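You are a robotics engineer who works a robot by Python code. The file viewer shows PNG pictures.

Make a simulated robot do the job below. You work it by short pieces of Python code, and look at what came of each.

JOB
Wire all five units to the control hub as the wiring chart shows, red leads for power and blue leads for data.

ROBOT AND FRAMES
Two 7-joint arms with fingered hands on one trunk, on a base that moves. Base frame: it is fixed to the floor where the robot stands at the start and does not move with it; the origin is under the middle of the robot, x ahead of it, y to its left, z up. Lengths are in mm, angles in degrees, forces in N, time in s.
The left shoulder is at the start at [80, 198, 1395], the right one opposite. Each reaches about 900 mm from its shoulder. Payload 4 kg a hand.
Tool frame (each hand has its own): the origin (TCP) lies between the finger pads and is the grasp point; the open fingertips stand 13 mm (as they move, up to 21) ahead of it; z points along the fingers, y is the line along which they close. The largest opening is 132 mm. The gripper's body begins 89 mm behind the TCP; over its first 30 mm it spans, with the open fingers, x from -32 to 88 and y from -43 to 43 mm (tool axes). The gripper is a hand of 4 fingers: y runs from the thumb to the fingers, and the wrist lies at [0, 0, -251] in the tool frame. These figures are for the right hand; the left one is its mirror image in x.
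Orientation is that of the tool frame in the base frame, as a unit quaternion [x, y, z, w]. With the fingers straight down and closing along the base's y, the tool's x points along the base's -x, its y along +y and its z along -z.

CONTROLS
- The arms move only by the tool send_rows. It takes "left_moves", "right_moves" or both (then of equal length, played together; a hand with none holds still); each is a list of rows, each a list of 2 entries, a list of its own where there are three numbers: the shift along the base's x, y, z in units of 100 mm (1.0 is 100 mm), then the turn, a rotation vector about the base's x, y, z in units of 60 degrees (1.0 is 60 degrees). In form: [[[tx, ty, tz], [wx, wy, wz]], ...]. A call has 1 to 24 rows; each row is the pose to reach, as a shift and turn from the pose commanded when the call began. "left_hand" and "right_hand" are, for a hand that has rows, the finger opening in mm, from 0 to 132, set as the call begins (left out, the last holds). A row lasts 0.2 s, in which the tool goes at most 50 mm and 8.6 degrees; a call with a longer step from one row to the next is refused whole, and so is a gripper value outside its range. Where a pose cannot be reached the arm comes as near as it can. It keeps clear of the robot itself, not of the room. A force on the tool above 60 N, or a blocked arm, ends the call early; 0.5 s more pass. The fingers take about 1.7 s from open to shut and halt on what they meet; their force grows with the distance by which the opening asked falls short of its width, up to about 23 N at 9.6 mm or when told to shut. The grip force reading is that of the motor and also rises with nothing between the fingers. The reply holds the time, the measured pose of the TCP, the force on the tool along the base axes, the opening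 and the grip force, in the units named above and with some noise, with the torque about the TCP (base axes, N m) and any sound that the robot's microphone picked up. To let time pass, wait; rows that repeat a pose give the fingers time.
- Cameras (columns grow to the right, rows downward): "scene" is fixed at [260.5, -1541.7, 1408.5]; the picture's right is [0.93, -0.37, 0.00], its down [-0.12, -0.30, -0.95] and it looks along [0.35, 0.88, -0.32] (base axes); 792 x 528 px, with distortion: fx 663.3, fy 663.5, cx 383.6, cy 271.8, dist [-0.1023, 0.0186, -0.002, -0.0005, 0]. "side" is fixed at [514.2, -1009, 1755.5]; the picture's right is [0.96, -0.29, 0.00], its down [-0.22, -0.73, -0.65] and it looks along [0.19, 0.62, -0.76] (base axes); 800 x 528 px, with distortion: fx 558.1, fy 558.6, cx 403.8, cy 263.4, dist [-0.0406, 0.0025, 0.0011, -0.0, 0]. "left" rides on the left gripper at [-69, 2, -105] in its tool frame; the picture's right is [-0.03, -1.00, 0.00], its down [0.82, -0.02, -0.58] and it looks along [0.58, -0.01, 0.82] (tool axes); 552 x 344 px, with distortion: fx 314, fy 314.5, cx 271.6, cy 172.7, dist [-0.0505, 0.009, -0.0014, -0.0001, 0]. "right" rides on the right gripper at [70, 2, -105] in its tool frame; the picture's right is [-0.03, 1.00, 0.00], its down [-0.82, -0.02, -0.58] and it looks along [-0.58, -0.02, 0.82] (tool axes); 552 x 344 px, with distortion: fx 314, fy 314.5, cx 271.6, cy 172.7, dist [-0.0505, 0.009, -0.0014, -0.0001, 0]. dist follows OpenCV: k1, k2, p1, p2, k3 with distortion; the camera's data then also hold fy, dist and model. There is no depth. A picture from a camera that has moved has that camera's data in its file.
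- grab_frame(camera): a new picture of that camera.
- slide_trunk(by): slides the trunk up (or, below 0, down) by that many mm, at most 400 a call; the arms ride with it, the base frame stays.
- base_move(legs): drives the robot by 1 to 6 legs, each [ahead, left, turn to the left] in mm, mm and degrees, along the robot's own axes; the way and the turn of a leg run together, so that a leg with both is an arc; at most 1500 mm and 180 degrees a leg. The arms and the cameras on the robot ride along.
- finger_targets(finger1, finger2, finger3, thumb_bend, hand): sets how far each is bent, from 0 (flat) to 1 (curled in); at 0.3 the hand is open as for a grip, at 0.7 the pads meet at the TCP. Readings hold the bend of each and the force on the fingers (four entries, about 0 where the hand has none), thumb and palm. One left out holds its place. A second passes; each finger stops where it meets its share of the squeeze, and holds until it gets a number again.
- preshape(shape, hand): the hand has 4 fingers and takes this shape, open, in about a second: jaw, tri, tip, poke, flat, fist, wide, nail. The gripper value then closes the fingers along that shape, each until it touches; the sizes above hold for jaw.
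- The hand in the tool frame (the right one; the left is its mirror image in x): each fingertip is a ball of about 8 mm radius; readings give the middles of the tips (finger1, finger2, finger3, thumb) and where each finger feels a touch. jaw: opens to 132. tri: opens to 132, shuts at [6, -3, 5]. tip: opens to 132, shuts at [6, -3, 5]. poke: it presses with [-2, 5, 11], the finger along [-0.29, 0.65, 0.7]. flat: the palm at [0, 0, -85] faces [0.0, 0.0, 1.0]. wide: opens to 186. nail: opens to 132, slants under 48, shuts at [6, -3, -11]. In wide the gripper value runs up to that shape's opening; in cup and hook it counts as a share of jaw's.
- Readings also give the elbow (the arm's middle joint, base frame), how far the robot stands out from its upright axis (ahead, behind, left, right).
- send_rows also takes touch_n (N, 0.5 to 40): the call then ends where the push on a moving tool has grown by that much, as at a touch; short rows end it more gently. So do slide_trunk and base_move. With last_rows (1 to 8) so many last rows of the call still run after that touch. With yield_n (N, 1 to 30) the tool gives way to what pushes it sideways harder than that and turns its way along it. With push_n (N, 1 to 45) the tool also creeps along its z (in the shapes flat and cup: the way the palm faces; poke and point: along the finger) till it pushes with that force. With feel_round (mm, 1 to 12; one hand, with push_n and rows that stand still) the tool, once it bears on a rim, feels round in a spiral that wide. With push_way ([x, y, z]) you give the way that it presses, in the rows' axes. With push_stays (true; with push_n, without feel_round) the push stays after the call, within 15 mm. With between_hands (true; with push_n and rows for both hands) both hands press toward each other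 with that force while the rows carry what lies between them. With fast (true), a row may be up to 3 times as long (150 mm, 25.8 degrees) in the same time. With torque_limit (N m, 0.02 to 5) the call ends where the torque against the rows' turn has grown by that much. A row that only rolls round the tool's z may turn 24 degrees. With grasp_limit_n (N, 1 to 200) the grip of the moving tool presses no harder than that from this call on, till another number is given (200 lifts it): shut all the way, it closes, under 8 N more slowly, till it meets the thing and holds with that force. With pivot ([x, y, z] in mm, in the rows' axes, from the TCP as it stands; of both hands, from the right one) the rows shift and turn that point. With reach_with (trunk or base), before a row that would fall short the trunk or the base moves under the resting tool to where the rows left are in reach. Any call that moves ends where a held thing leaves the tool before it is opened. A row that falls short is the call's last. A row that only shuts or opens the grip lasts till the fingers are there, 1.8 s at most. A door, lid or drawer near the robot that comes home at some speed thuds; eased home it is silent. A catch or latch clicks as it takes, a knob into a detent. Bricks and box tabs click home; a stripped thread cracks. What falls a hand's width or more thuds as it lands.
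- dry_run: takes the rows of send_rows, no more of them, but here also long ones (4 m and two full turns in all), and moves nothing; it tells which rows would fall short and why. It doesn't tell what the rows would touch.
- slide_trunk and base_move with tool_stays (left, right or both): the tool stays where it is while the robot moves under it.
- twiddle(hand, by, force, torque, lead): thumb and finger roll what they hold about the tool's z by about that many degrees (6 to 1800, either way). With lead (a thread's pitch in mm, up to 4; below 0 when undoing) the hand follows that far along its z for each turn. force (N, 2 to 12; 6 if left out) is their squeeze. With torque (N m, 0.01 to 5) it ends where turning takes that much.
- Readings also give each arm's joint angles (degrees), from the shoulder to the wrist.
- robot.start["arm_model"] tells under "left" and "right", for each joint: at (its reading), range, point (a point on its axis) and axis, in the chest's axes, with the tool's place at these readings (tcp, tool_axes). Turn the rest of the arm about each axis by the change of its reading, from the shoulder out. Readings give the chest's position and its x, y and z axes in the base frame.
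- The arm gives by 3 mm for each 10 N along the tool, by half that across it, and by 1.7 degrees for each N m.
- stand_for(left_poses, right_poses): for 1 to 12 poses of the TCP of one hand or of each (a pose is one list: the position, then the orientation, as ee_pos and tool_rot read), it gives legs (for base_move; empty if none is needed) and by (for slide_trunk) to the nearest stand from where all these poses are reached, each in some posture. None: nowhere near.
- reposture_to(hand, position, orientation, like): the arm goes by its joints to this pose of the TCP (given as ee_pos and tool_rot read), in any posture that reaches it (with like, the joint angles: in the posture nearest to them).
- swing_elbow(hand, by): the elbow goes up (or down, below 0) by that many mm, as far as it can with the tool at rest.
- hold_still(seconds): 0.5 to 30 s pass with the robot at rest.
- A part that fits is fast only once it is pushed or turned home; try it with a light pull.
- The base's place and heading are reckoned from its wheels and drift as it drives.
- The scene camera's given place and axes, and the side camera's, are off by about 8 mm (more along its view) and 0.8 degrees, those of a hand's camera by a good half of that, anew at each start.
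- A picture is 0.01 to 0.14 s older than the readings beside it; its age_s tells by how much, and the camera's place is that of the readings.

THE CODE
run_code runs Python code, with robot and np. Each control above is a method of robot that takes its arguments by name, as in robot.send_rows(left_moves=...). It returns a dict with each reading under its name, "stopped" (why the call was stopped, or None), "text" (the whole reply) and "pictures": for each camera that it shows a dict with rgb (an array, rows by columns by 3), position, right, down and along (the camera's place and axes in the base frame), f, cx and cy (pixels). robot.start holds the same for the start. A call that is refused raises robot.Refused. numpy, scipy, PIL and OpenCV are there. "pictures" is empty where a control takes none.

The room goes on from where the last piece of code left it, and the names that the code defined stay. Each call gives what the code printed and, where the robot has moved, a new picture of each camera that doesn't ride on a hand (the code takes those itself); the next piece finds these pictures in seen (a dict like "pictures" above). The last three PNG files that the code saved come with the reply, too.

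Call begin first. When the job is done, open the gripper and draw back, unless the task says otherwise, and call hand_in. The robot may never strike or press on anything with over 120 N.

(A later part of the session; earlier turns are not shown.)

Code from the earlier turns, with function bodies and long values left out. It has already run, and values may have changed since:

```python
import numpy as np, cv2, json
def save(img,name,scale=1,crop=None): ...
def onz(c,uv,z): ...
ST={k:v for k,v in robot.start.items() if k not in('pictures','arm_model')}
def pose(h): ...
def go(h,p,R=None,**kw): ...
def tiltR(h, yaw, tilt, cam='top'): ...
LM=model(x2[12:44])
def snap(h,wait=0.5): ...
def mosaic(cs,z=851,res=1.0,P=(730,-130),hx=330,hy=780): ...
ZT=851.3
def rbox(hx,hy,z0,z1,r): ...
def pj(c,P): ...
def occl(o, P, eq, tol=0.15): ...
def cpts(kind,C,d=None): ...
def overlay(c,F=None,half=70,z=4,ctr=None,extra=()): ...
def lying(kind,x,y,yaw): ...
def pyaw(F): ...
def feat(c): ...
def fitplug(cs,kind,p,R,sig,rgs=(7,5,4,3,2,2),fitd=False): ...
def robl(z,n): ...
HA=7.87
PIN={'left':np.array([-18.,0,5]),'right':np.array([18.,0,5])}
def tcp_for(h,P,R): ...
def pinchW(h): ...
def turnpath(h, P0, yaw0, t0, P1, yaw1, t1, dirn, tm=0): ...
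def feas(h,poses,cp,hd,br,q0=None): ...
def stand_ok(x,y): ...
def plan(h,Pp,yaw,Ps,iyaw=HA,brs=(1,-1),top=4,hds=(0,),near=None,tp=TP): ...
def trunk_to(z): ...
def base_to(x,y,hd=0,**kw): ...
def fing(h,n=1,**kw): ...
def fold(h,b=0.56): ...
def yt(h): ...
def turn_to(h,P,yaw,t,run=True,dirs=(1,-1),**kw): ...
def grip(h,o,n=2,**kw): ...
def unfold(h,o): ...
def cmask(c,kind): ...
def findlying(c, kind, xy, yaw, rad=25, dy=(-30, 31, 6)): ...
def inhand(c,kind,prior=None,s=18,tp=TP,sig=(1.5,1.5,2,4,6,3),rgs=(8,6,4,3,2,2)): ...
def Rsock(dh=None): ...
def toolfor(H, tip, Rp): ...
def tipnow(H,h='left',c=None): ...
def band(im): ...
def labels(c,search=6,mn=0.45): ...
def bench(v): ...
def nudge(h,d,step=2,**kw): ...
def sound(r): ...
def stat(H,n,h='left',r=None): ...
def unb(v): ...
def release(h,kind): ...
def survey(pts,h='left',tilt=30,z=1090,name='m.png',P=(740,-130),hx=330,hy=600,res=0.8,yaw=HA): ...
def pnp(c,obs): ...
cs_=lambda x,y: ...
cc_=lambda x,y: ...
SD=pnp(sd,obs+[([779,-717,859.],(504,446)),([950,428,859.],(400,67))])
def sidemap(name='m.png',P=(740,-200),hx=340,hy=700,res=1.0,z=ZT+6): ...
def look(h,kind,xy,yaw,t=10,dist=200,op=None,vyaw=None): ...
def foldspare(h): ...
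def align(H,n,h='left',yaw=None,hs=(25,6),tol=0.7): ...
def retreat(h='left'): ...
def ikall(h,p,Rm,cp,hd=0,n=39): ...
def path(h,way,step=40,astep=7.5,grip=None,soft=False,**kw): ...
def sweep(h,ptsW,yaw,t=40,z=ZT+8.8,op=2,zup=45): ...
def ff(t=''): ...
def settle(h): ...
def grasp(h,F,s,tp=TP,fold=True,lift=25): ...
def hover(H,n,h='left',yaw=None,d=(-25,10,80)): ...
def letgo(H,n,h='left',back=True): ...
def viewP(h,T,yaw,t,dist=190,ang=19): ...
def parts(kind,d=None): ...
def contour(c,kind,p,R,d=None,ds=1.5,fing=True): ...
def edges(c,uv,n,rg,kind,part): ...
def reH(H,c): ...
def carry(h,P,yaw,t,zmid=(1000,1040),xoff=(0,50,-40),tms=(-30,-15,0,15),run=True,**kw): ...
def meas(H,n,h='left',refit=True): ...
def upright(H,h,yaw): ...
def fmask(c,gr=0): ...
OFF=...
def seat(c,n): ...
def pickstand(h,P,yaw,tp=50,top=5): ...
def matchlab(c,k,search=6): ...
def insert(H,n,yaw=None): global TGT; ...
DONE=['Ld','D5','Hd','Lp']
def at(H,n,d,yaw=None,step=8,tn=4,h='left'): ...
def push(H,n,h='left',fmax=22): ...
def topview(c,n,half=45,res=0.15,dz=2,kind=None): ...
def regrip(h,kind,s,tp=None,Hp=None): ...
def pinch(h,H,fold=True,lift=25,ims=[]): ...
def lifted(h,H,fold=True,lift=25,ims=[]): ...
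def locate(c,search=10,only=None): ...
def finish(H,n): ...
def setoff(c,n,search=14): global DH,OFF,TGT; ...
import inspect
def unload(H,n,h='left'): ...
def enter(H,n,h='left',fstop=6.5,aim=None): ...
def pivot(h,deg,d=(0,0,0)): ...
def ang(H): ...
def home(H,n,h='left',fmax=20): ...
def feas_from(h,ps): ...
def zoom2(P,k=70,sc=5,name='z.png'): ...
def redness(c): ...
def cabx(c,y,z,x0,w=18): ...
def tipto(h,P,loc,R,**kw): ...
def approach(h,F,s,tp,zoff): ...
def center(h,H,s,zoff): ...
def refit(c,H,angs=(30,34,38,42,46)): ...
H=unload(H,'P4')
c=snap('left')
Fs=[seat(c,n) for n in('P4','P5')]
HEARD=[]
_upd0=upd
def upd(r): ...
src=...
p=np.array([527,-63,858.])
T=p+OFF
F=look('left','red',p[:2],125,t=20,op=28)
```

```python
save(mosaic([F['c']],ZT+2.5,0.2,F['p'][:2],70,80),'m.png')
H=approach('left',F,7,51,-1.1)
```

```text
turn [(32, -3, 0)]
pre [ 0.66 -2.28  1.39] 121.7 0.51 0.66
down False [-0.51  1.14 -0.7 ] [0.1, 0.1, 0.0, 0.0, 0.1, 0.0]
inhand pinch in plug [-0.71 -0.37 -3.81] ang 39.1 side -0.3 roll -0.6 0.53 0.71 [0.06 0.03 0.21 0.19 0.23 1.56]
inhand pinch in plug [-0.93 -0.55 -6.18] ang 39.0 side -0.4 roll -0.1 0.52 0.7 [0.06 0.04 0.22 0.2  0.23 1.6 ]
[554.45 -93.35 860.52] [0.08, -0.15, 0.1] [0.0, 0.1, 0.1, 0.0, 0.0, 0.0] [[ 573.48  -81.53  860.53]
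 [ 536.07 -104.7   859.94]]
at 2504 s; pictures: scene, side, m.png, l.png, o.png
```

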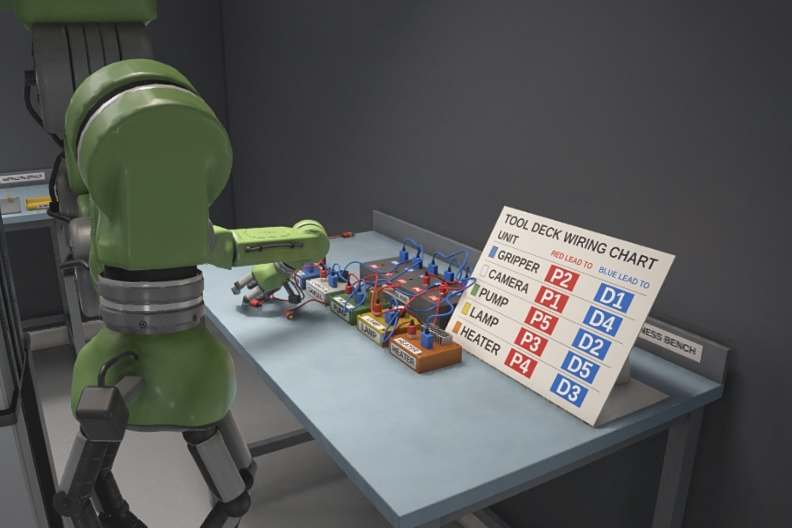

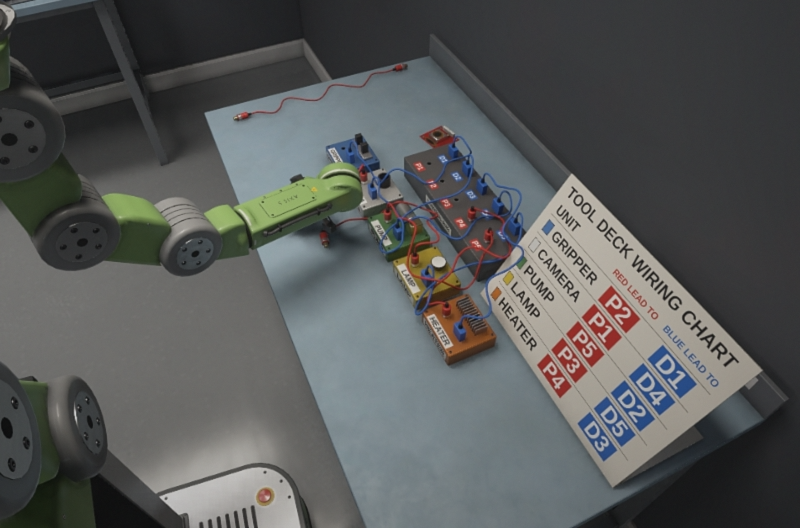

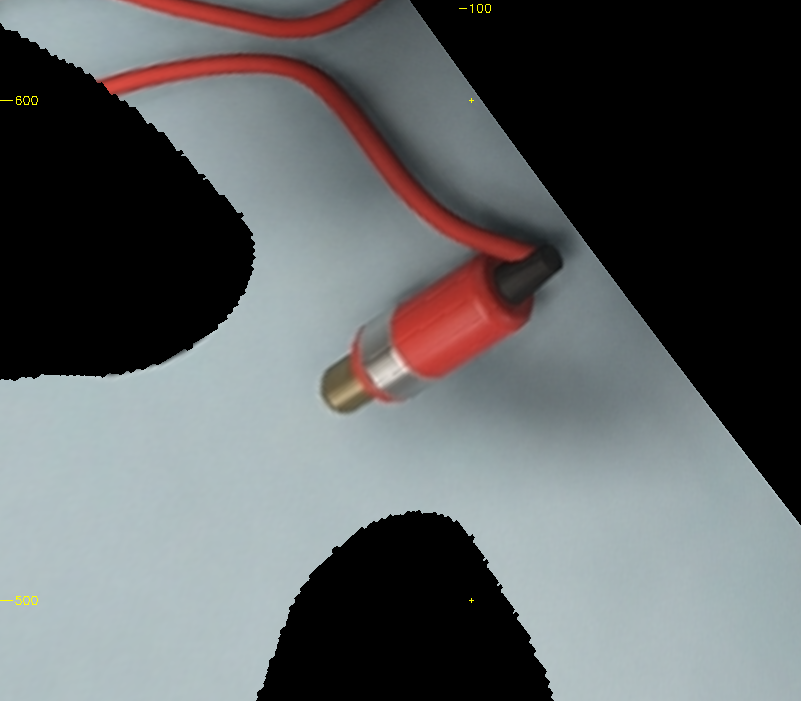

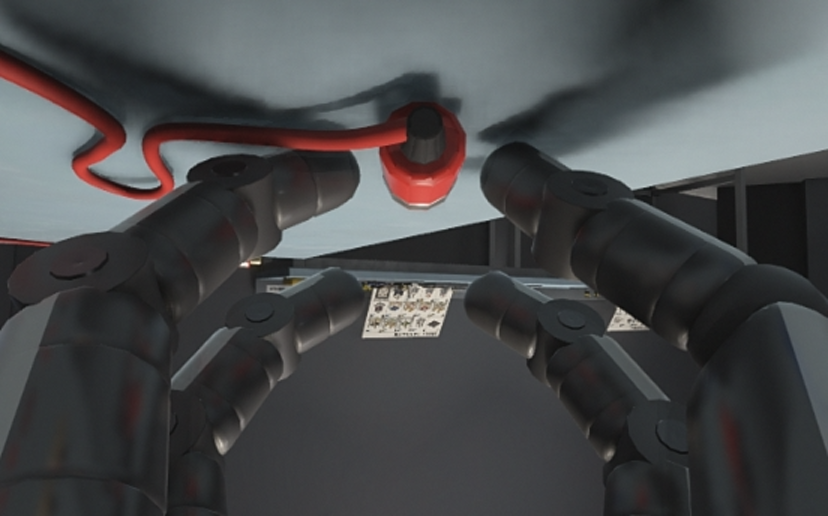

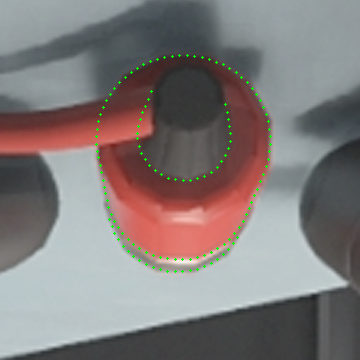

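```python
grip('left',22);upd(robot.hold_still(seconds=0.8))
for s_ in(11,15.5,19.5): H=center('left',H,s_,-0.9)
c=snap('left');save(c,'l.png',1.5);save(overlay(c,H,60,3),'o.png');print(pinchW('left'),ST['left_mean force'],ST['left_finger forces'])
```

```text
inhand pinch in plug [ -1.36  -1.86 -11.51] ang 39.0 side -0.3 roll 0.6 0.42 0.75 [0.07 0.03 0.25 0.19 0.26 1.65]
inhand pinch in plug [ -0.6   -1.58 -10.62] ang 38.7 side -0.5 roll 0.3 0.56 0.71 [0.07 0.04 0.24 0.21 0.25 1.65]
inhand pinch in plug [ -0.32  -1.74 -11.24] ang 38.7 side -0.2 roll 0.1 0.5 0.72 [0.06 0.04 0.24 0.21 0.24 1.66]
inhand pinch in plug [ -1.43  -1.81 -11.45] ang 39.1 side -0.3 roll 0.6 0.41 0.76 [0.07 0.04 0.26 0.2  0.26 1.66]
inhand pinch in plug [-0.75 -2.39 -9.75] ang 36.5 side -2.1 roll 0.7 0.54 0.52 [0.09 0.05 0.34 0.26 0.34 1.68]
inhand pinch in plug [ -1.26  -1.82 -11.55] ang 38.9 side -0.5 roll 0.8 0.44 0.76 [0.06 0.03 0.25 0.2  0.26 1.66]
inhand pinch in plug [ -0.78  -1.42 -10.21] ang 38.9 side -1.0 roll 1.1 0.45 0.8 [0.07 0.04 0.24 0.2  0.25 1.62]
inhand pinch in plug [-0.49 -1.55 -9.38] ang 38.9 side -2.7 roll 0.9 0.54 0.73 [0.06 0.04 0.24 0.21 0.25 1.65]
inhand pinch in plug [-1.65 -0.91 -7.64] ang 35.2 side -3.4 roll 0.3 0.76 0.36 [0.09 0.05 0.39 0.25 0.36 1.8 ]
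inhand pinch in plug [-2.1   1.19 -8.11] ang 31.9 side -4.1 roll 0.3 0.76 0.3 [0.08 0.05 0.48 0.31 0.27 1.83]
inhand pinch in plug [ -2.94   1.72 -13.9 ] ang 27.7 side -6.1 roll 0.2 0.77 0.29 [0.08 0.06 0.75 0.42 0.35 1.83]
inhand pinch in plug [ -0.88   0.48 -29.21] ang 29.4 side -9.4 roll 0.5 0.95 0.19 [0.38 0.54 0.87 2.63 1.88 1.95]
[ 580.11 -151.93  860.4 ] [-0.4, 0.1, -0.07] [0.1, 0.0, 0.1, 0.0, 0.0, 0.0]
at 2528 s; pictures: scene, side, l.png, o.png
```

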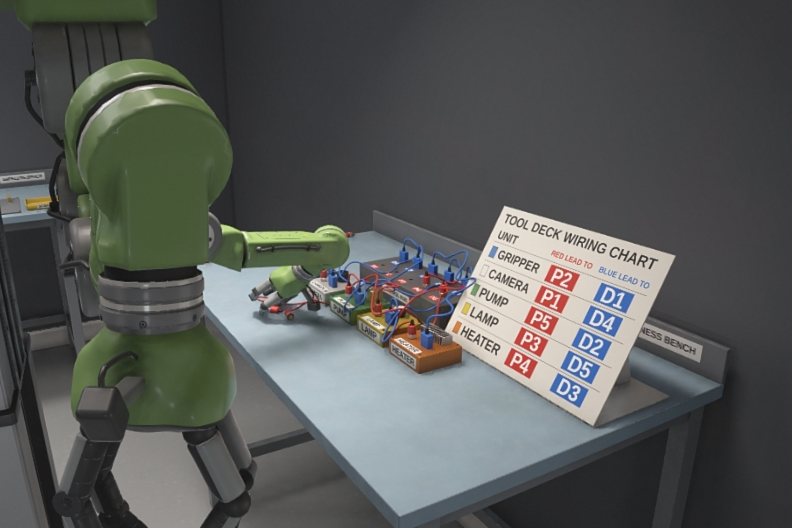

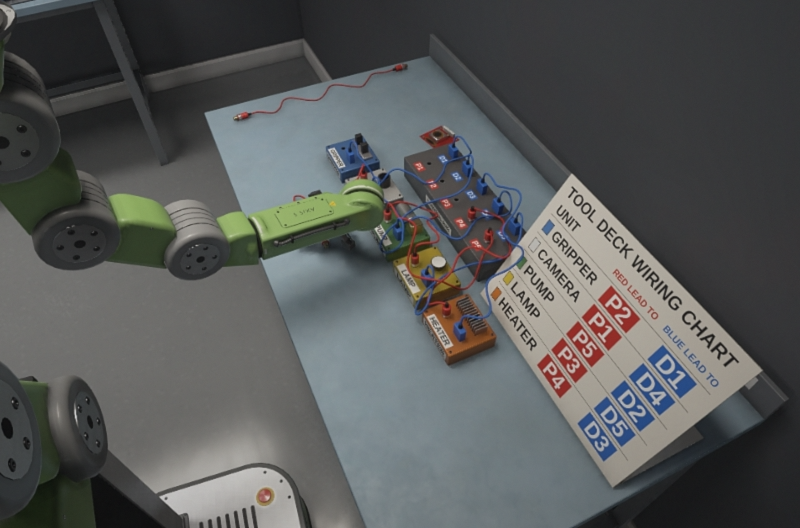

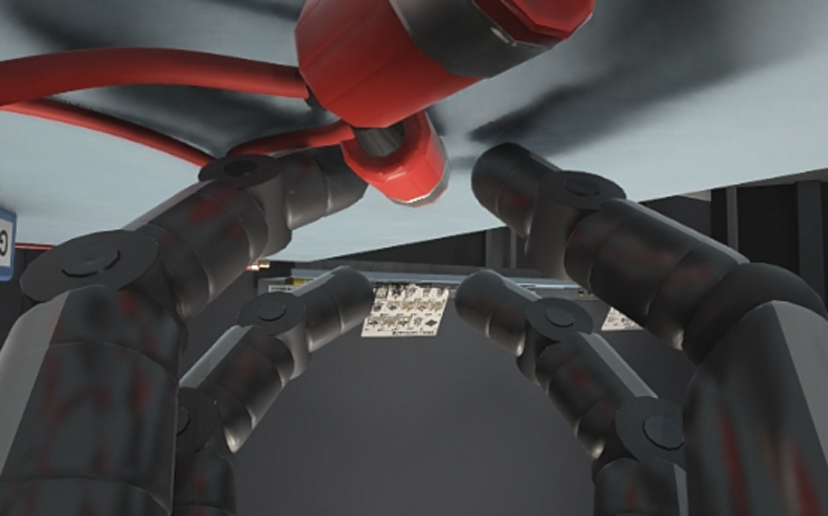

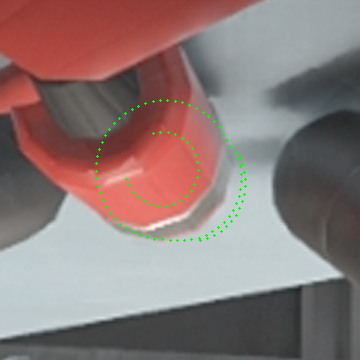

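```python
grip('left',28);upd(robot.hold_still(seconds=0.6));nudge('left',[-2,3,50],step=6,touch_n=3)
turn_to('left',viewP('left',np.array([578,-146,858]),130,18,210),130,18);c=snap('left');save(c,'l.png',1.5)
F=findlying(c,'red',np.array([576,-142]),140,rad=18);F['c']=c;save(overlay(c,F,60,3),'o.png');save(mosaic([c],ZT+6,0.25,[590,-150],90,110),'m.png')
```

```text
turn [(27, 9, 0)]
lying [ 578.78 -149.98  859.52] 135.1 score 0.72 0.42 0.72
at 2535 s; pictures: scene, side, l.png, o.png, m.png
```

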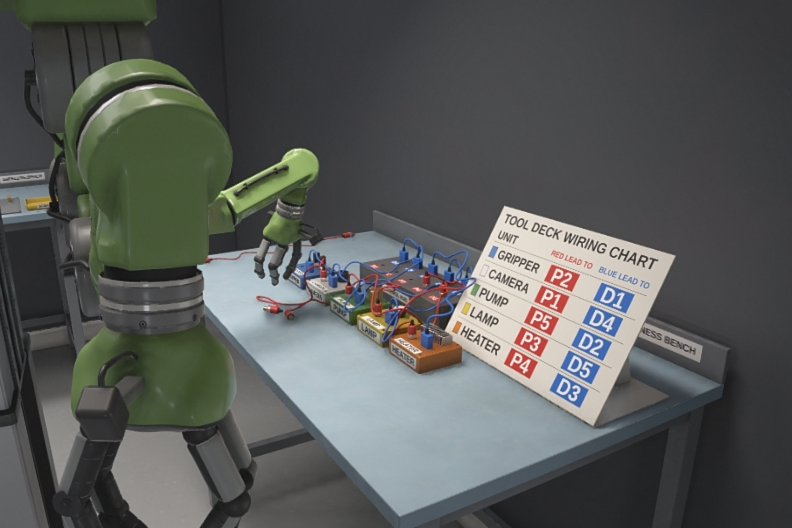

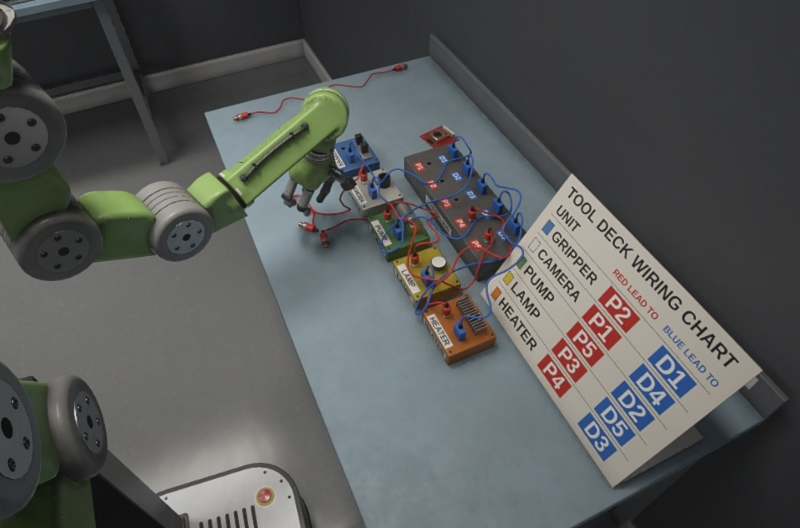

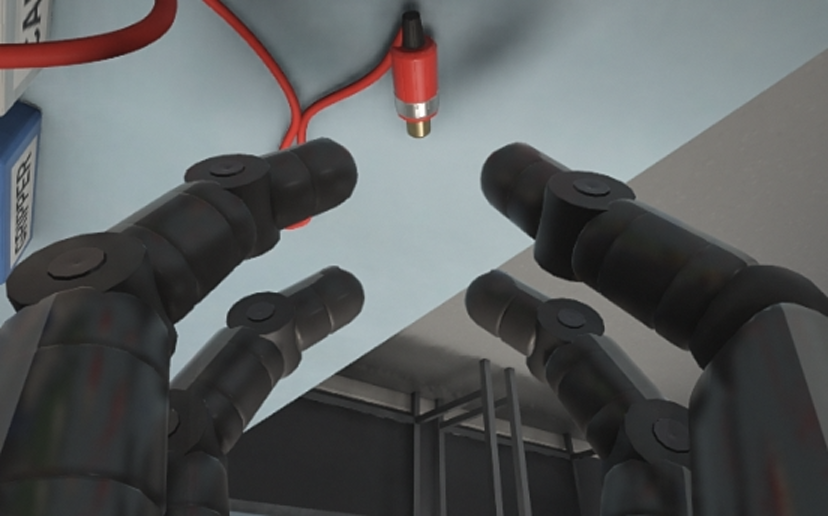

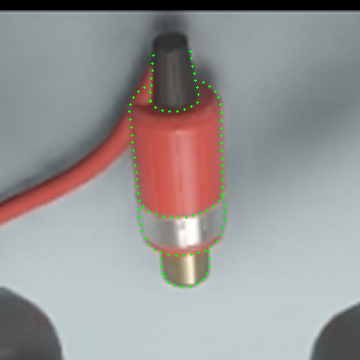

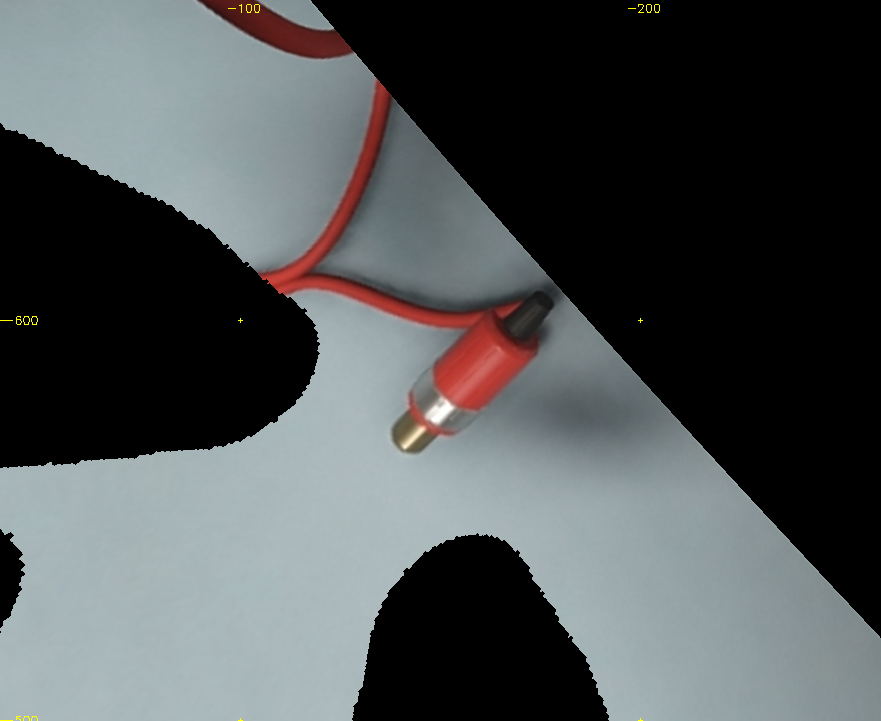

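```python
grip('left',22)
H=approach('left',F,4.5,49,-0.9)
```

```text
turn [(21, 5, 0)]
pre [ 0.96 -0.01  0.61] 134.9 0.52 0.72
down False [ 0.35 -2.22  0.04] [0.0, 0.0, 0.0, 0.1, 0.9, 0.0]
inhand pinch in plug [-0.52 -0.09 -5.54] ang 41.2 side -0.1 roll -0.5 0.68 0.64 [0.07 0.03 0.27 0.17 0.23 1.73]
inhand pinch in plug [-0.43  0.22 -4.37] ang 41.3 side -0.0 roll -1.6 0.65 0.64 [0.07 0.03 0.25 0.17 0.24 1.69]
tip on table, up
[ 582.5  -153.4   860.34] [0.0, 0.16, 0.26] [0.0, 0.0, 0.1, 0.0, 0.0, 0.1] [[ 596.09 -139.7   860.17]
 [ 570.14 -167.48  859.66]]
at 2546 s; pictures: scene, side, l.png, o.png
```

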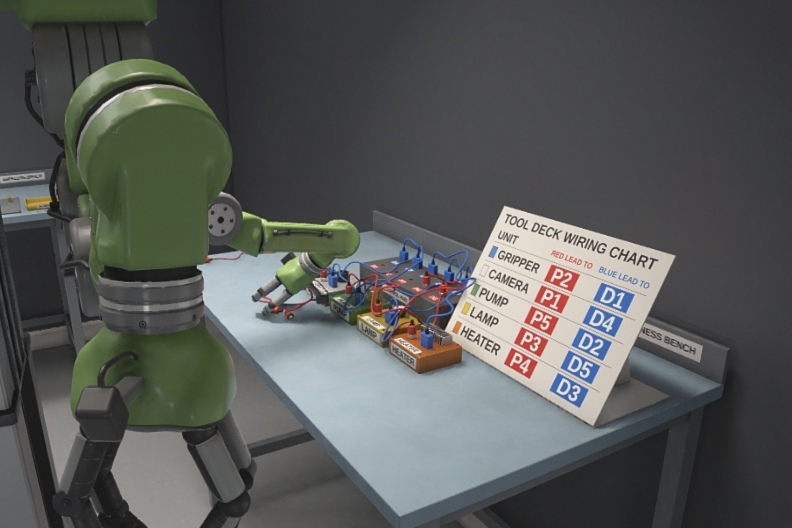

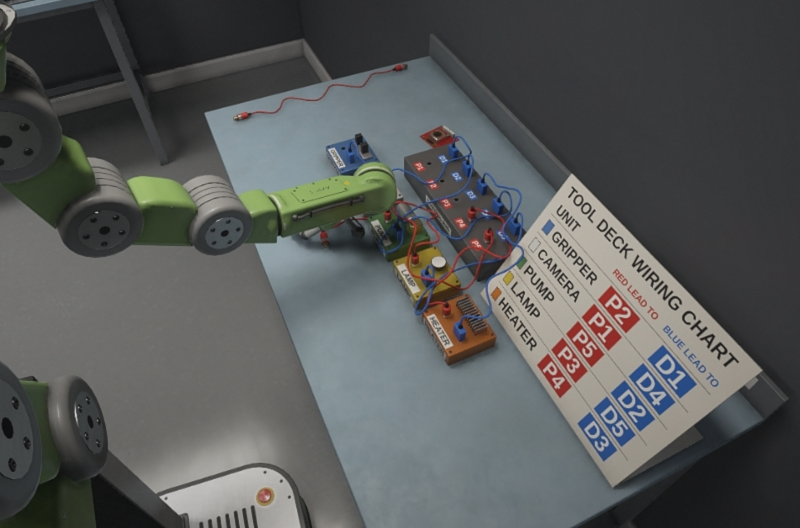

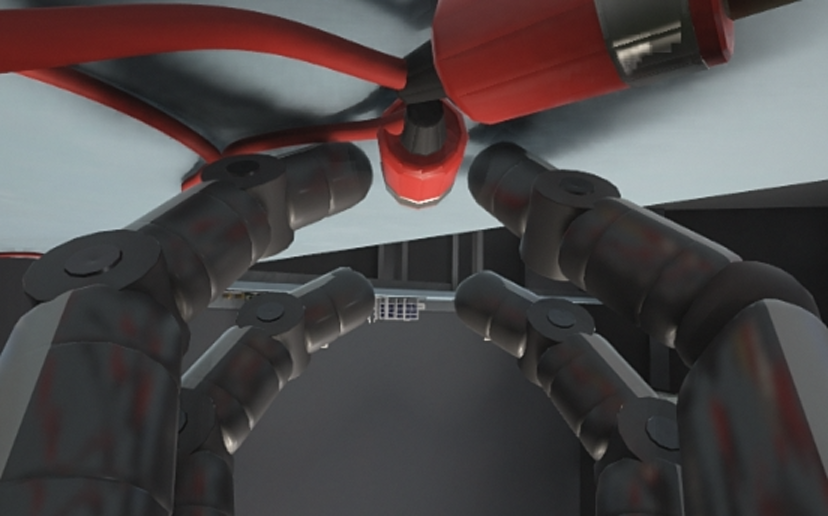

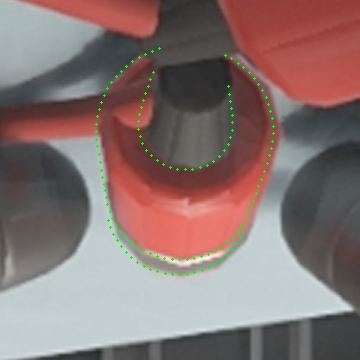

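```python
nudge('left',H['R'].apply([0,0,-1.2]),step=1)
for o in(16,12,8,4,0): grip('left',o,3);upd(robot.hold_still(seconds=0.6))
settle('left');nudge('left',[-5,5,25],step=4);settle('left');c=snap('left');H=inhand(c,'red',s=5,tp=49,sig=(2,2,2,4,8,3))
save(c,'l.png',1.5);save(overlay(c,H,60,3),'o.png')
```

```text
grip [21.8, 0.0, 0.0, 0.0, 22.9, 0.0] 23.2 [-17.5, 14.1, 6.1] [-18.3, -12.0, 5.6] 5.4 -5.5
grip [11.1, 0.1, 0.0, 0.0, 11.8, 0.0] 10.5 [-17.5, 14.1, 6.1] [-18.3, -12.0, 5.6] 5.5 -6.0
inhand pinch in plug [-1.94  0.66 -4.7 ] ang 41.2 side 1.2 roll -2.1 0.58 0.72 [0.09 0.03 0.26 0.17 0.27 2.12]
at 2564 s; pictures: scene, side, l.png, o.png
```

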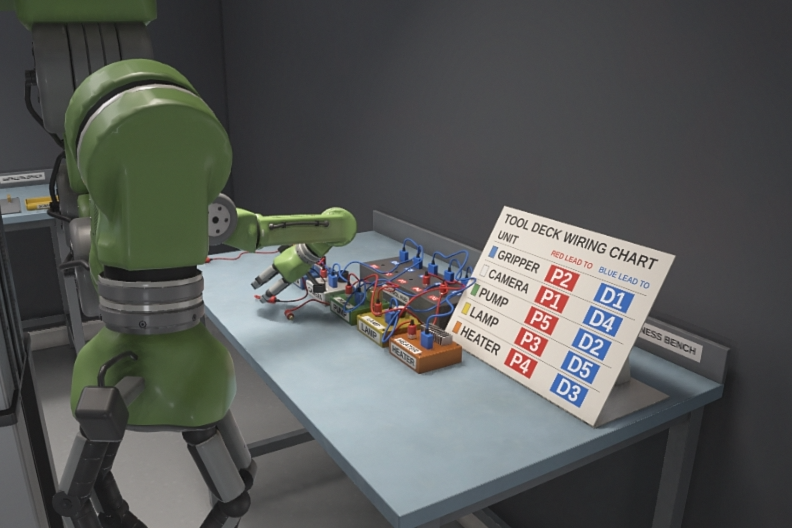

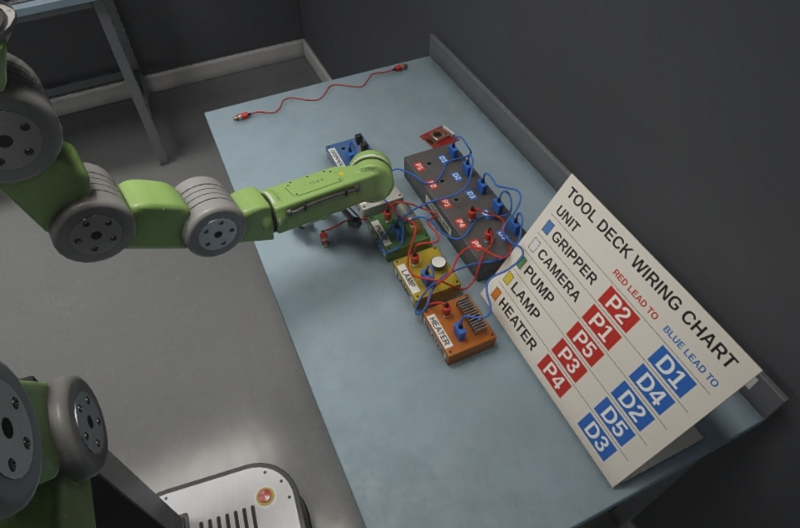

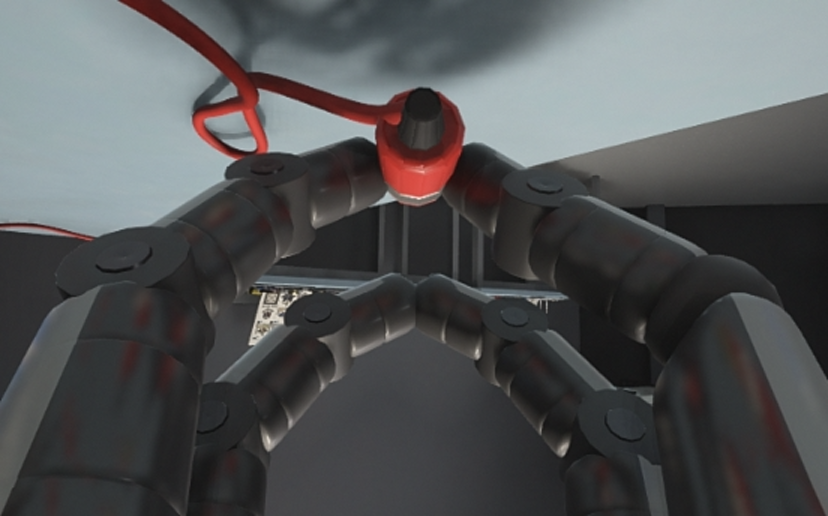

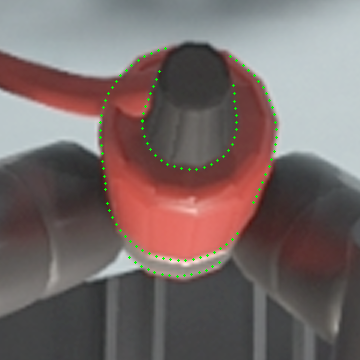

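```python
way=[]
for P,yw in(((560,-100,882),122),((555,0,880),108),((560,100,876),100),((562,190,870),98)):
    R=tiltR('left',yw,49,'low');way.append((tcp_for('left',np.array(P,float),R),R))
print(feas_from('left',way));path('left',way,step=14)
c=snap('left');print(ST['left_finger forces']);save(c,'l.png',1.5);zoom2([560,100,870],90,4)
```

```text
20.651942727336092
[10.5, 0.0, 0.0, 0.0, 11.2, 0.0]
at 2572 s; pictures: scene, side, l.png, z.png
```

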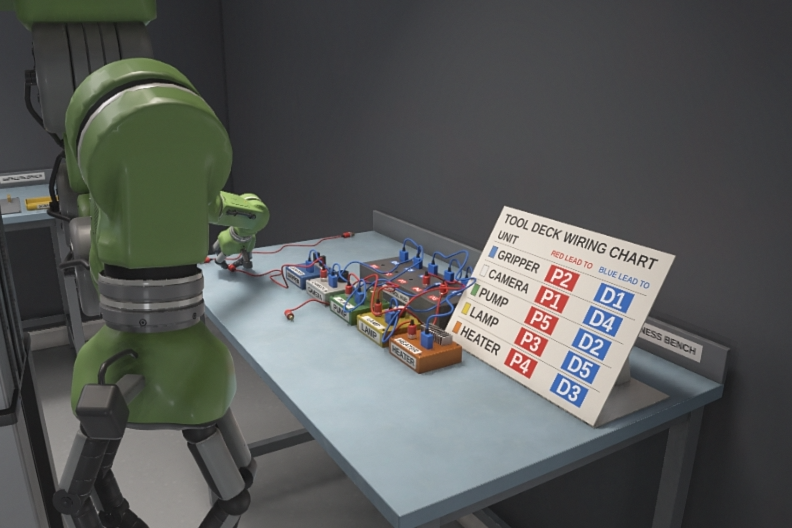

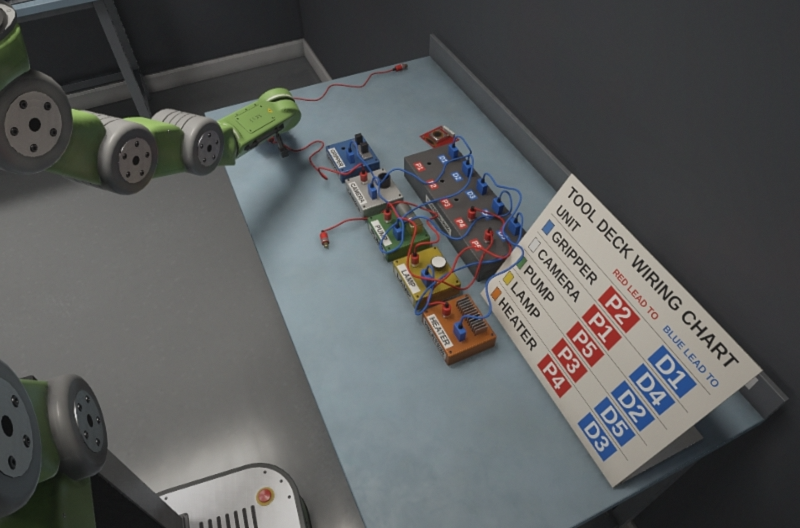

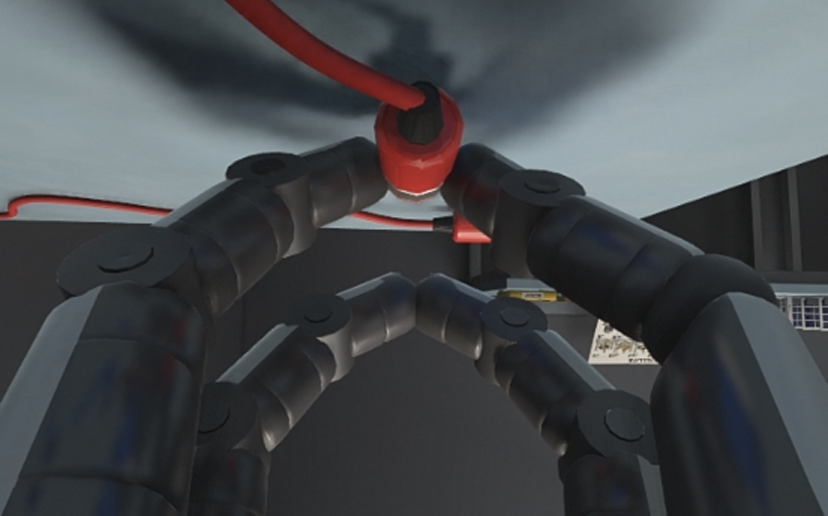

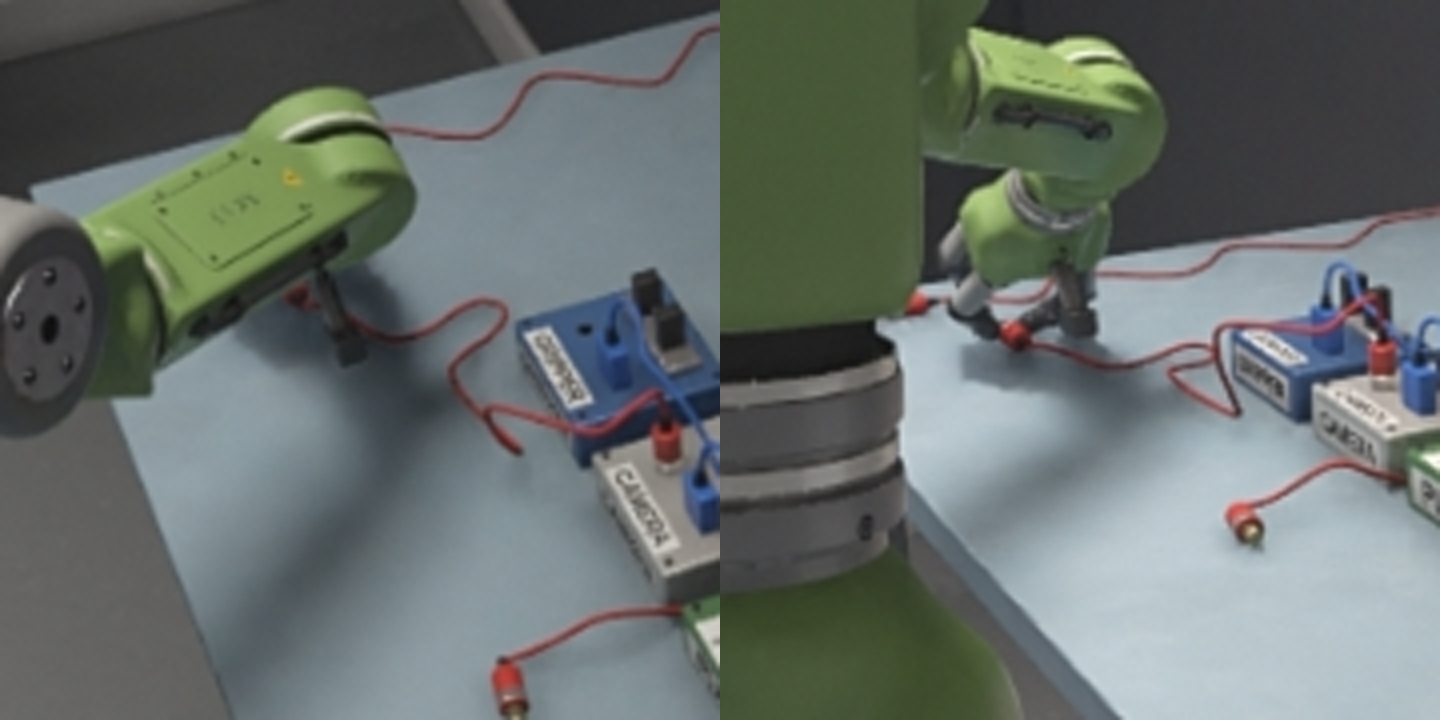

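```python
r=nudge('left',[0,0,-9],step=1.5,touch_n=1.5);print(r['stopped'],pinchW('left'))
grip('left',23);upd(robot.hold_still(seconds=1.0));c=snap('left');H=inhand(c,'red',s=5,tp=49,sig=(2,2,2,4,6,3));print(ST['left_finger forces'],ST['left_mean force'])
yaw,t=yt('left');R=tiltR('left',yaw,53,'low');P=pinchW('left')-14*np.array([np.cos(np.radians(yaw)),np.sin(np.radians(yaw)),0])+[0,0,0.5]
go('left',tcp_for('left',P,R),R,step=2,astep=1,touch_n=2.5,soft=True)
c=snap('left');H=inhand(c,'red',s=19,tp=53,sig=(3,3,3,4,4,4));save(c,'l.png',1.5);save(overlay(c,H,60,3),'o.png');print(ST['left_finger forces'],ST['left_mean force'])
```

```text
stopped in row 6 (left hand): the force on the tool changed by as much as was asked; the commanded pose now lies on the row's line, as far along as the tool got [562.17 188.61 862.65]
inhand pinch in plug [-2.88 -1.32 -4.59] ang 41.2 side -0.4 roll 0.5 0.47 0.76 [0.07 0.03 0.21 0.16 0.21 2.14]
[0.0, 0.0, 0.1, 0.1, 0.0, 0.1] [-0.15, 0.07, 0.14]
inhand pinch in plug [ -1.1   -0.45 -19.86] ang 60.5 side 4.9 roll 4.1 0.88 0.26 [0.1  0.11 0.6  0.82 0.5  3.36]
[0.0, 0.0, 0.0, 0.0, 0.0, 0.0] [0.15, -0.17, -0.24]
at 2580 s; pictures: scene, side, l.png, o.png
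```

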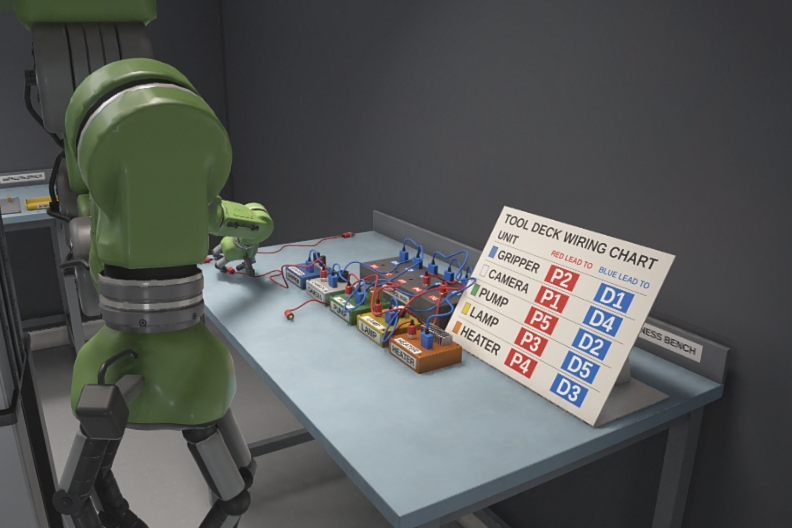

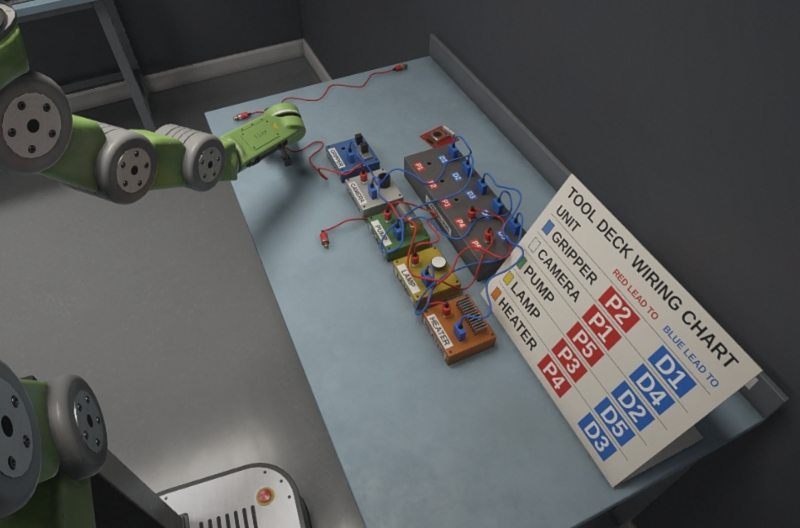

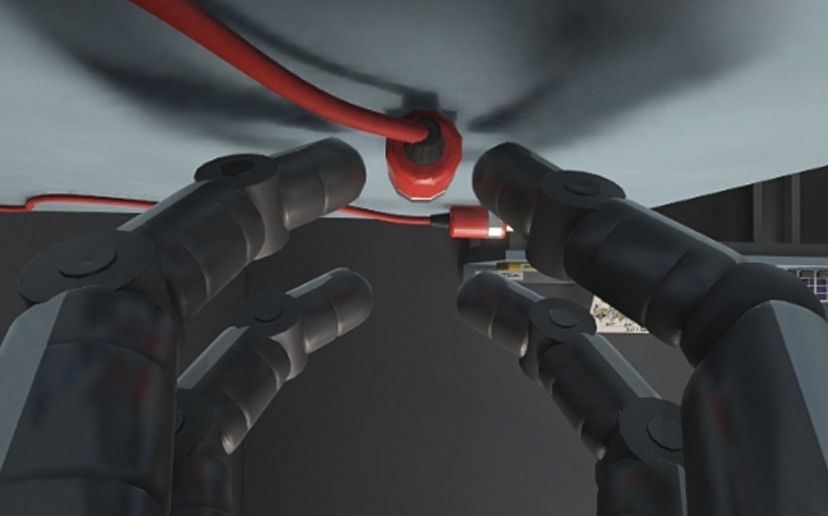

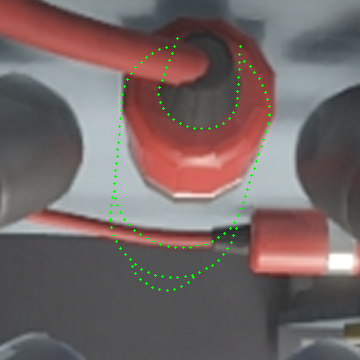

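```python
Rl=tiltR('left',0,53,'low').inv()*lying('red',0,0,0)[1]
H=inhand(c,'red',(PIN['left']+Rl.apply([4.5,1.2,18.5]),Rl),sig=(2,2,2,3,1,2),rgs=(6,4,3,2));save(overlay(c,H,60,3),'o.png')
if H['good']>.6:
    H=center('left',H,20,-0.8);H=pinch('left',H)
```

```text
inhand pinch in plug [ -4.26  -1.07 -18.31] ang 36.7 side -0.1 roll -0.1 0.43 0.75 [0.06 0.04 0.27 0.21 0.23 1.69]
inhand pinch in plug [ -0.67  -0.09 -20.61] ang 36.6 side -0.2 roll -0.2 0.39 0.74 [0.06 0.05 0.29 0.24 0.23 1.7 ]
inhand pinch in plug [ -0.72   0.5  -19.32] ang 36.5 side -0.5 roll 0.1 0.43 0.72 [0.06 0.04 0.28 0.23 0.23 1.69]
grip [21.7, 0.0, 0.0, 0.0, 21.9, 0.1] 23.3 [-18.4, 13.0, 4.9] [-17.5, -13.6, 5.0] 5.5 -3.5
grip [21.9, 0.0, 0.0, 0.0, 21.9, 0.1] 23.1 [-18.4, 13.0, 4.9] [-17.5, -13.6, 5.0] 5.5 -3.5
fold [17.4, 9.3, -15.4] [21.9, 0.0, 0.0, 0.1, 21.9, 0.0]
inhand pinch in plug [ -0.14  -0.87 -17.89] ang 36.5 side -0.7 roll -1.4 0.56 0.61 [0.05 0.07 0.24 0.33 0.25 2.33]
at 2603 s; pictures: scene, side, o.png
```

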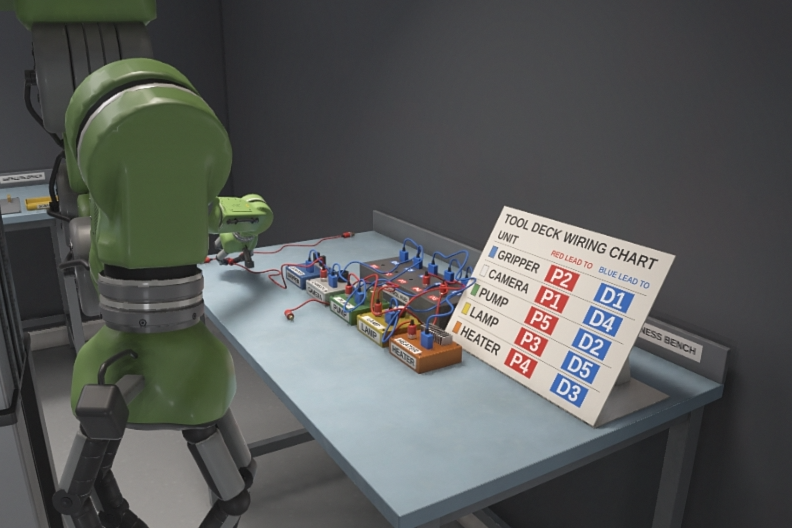

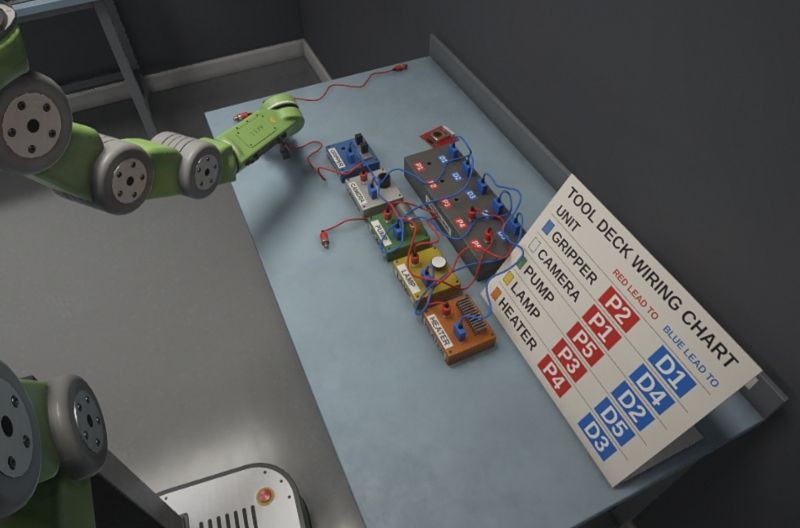

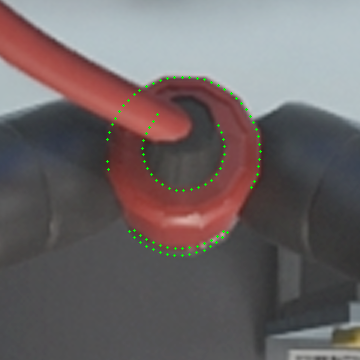

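```python
go('left',pose('left')[0]+[10,-70,130],step=15)
OFF[:2]=[26,-36]
carry('left',LM['P1']+OFF+unb([-60,20,200]),HA+180,-38,zmid=(1100,1130))
print(ST['left_finger forces'],ST['left_wrist_force'])
go('left',tcp_for('left',LM['P1']+OFF+unb([-25,0,115]),pose('left')[1]),step=12,touch_n=4);c=snap('left');TGT='P1'
H=refit(c,H);setoff(c,'P1');save(c,'l.png',1.5);save(overlay(c,H,60,3),'o.png');zoom2([800,-30,950],90,4)
```

```text
carry [[22.5, 90.0, -30.0, 1100.0, 0.0, 0.0], [24.0, 90.0, -15.0, 1100.0, 0.0, -0.2]]
[22.2, 0.1, 0.0, 0.0, 22.3, 0.1] [0.2, 0.0, -1.1]
30 37.5 [ -0.42  -0.67 -18.21] 0.65 0.57
34 37.5 [ -0.5   -0.62 -18.3 ] 0.67 0.55
38 37.6 [ -0.45  -0.64 -18.2 ] 0.69 0.57
42 37.5 [ -0.5   -0.64 -18.37] 0.66 0.57
46 37.6 [ -0.5   -0.63 -18.4 ] 0.67 0.57
seen {'P3': [20.17, -36.04]}
labels {'P1': ([25.36, -35.24], 0.88), 'D1': ([25.43, -35.24], 0.86), 'D2': ([22.95, -37.03], 0.91), 'D3': ([20.32, -37.41], 0.94), 'P4': ([17.33, -35.27], 0.87), 'D4': ([17.72, -37.8], 0.82)}
OFF [ 25.38 -35.23   0.  ] DH -2.3
at 2620 s; pictures: scene, side, l.png, o.png, z.png
```

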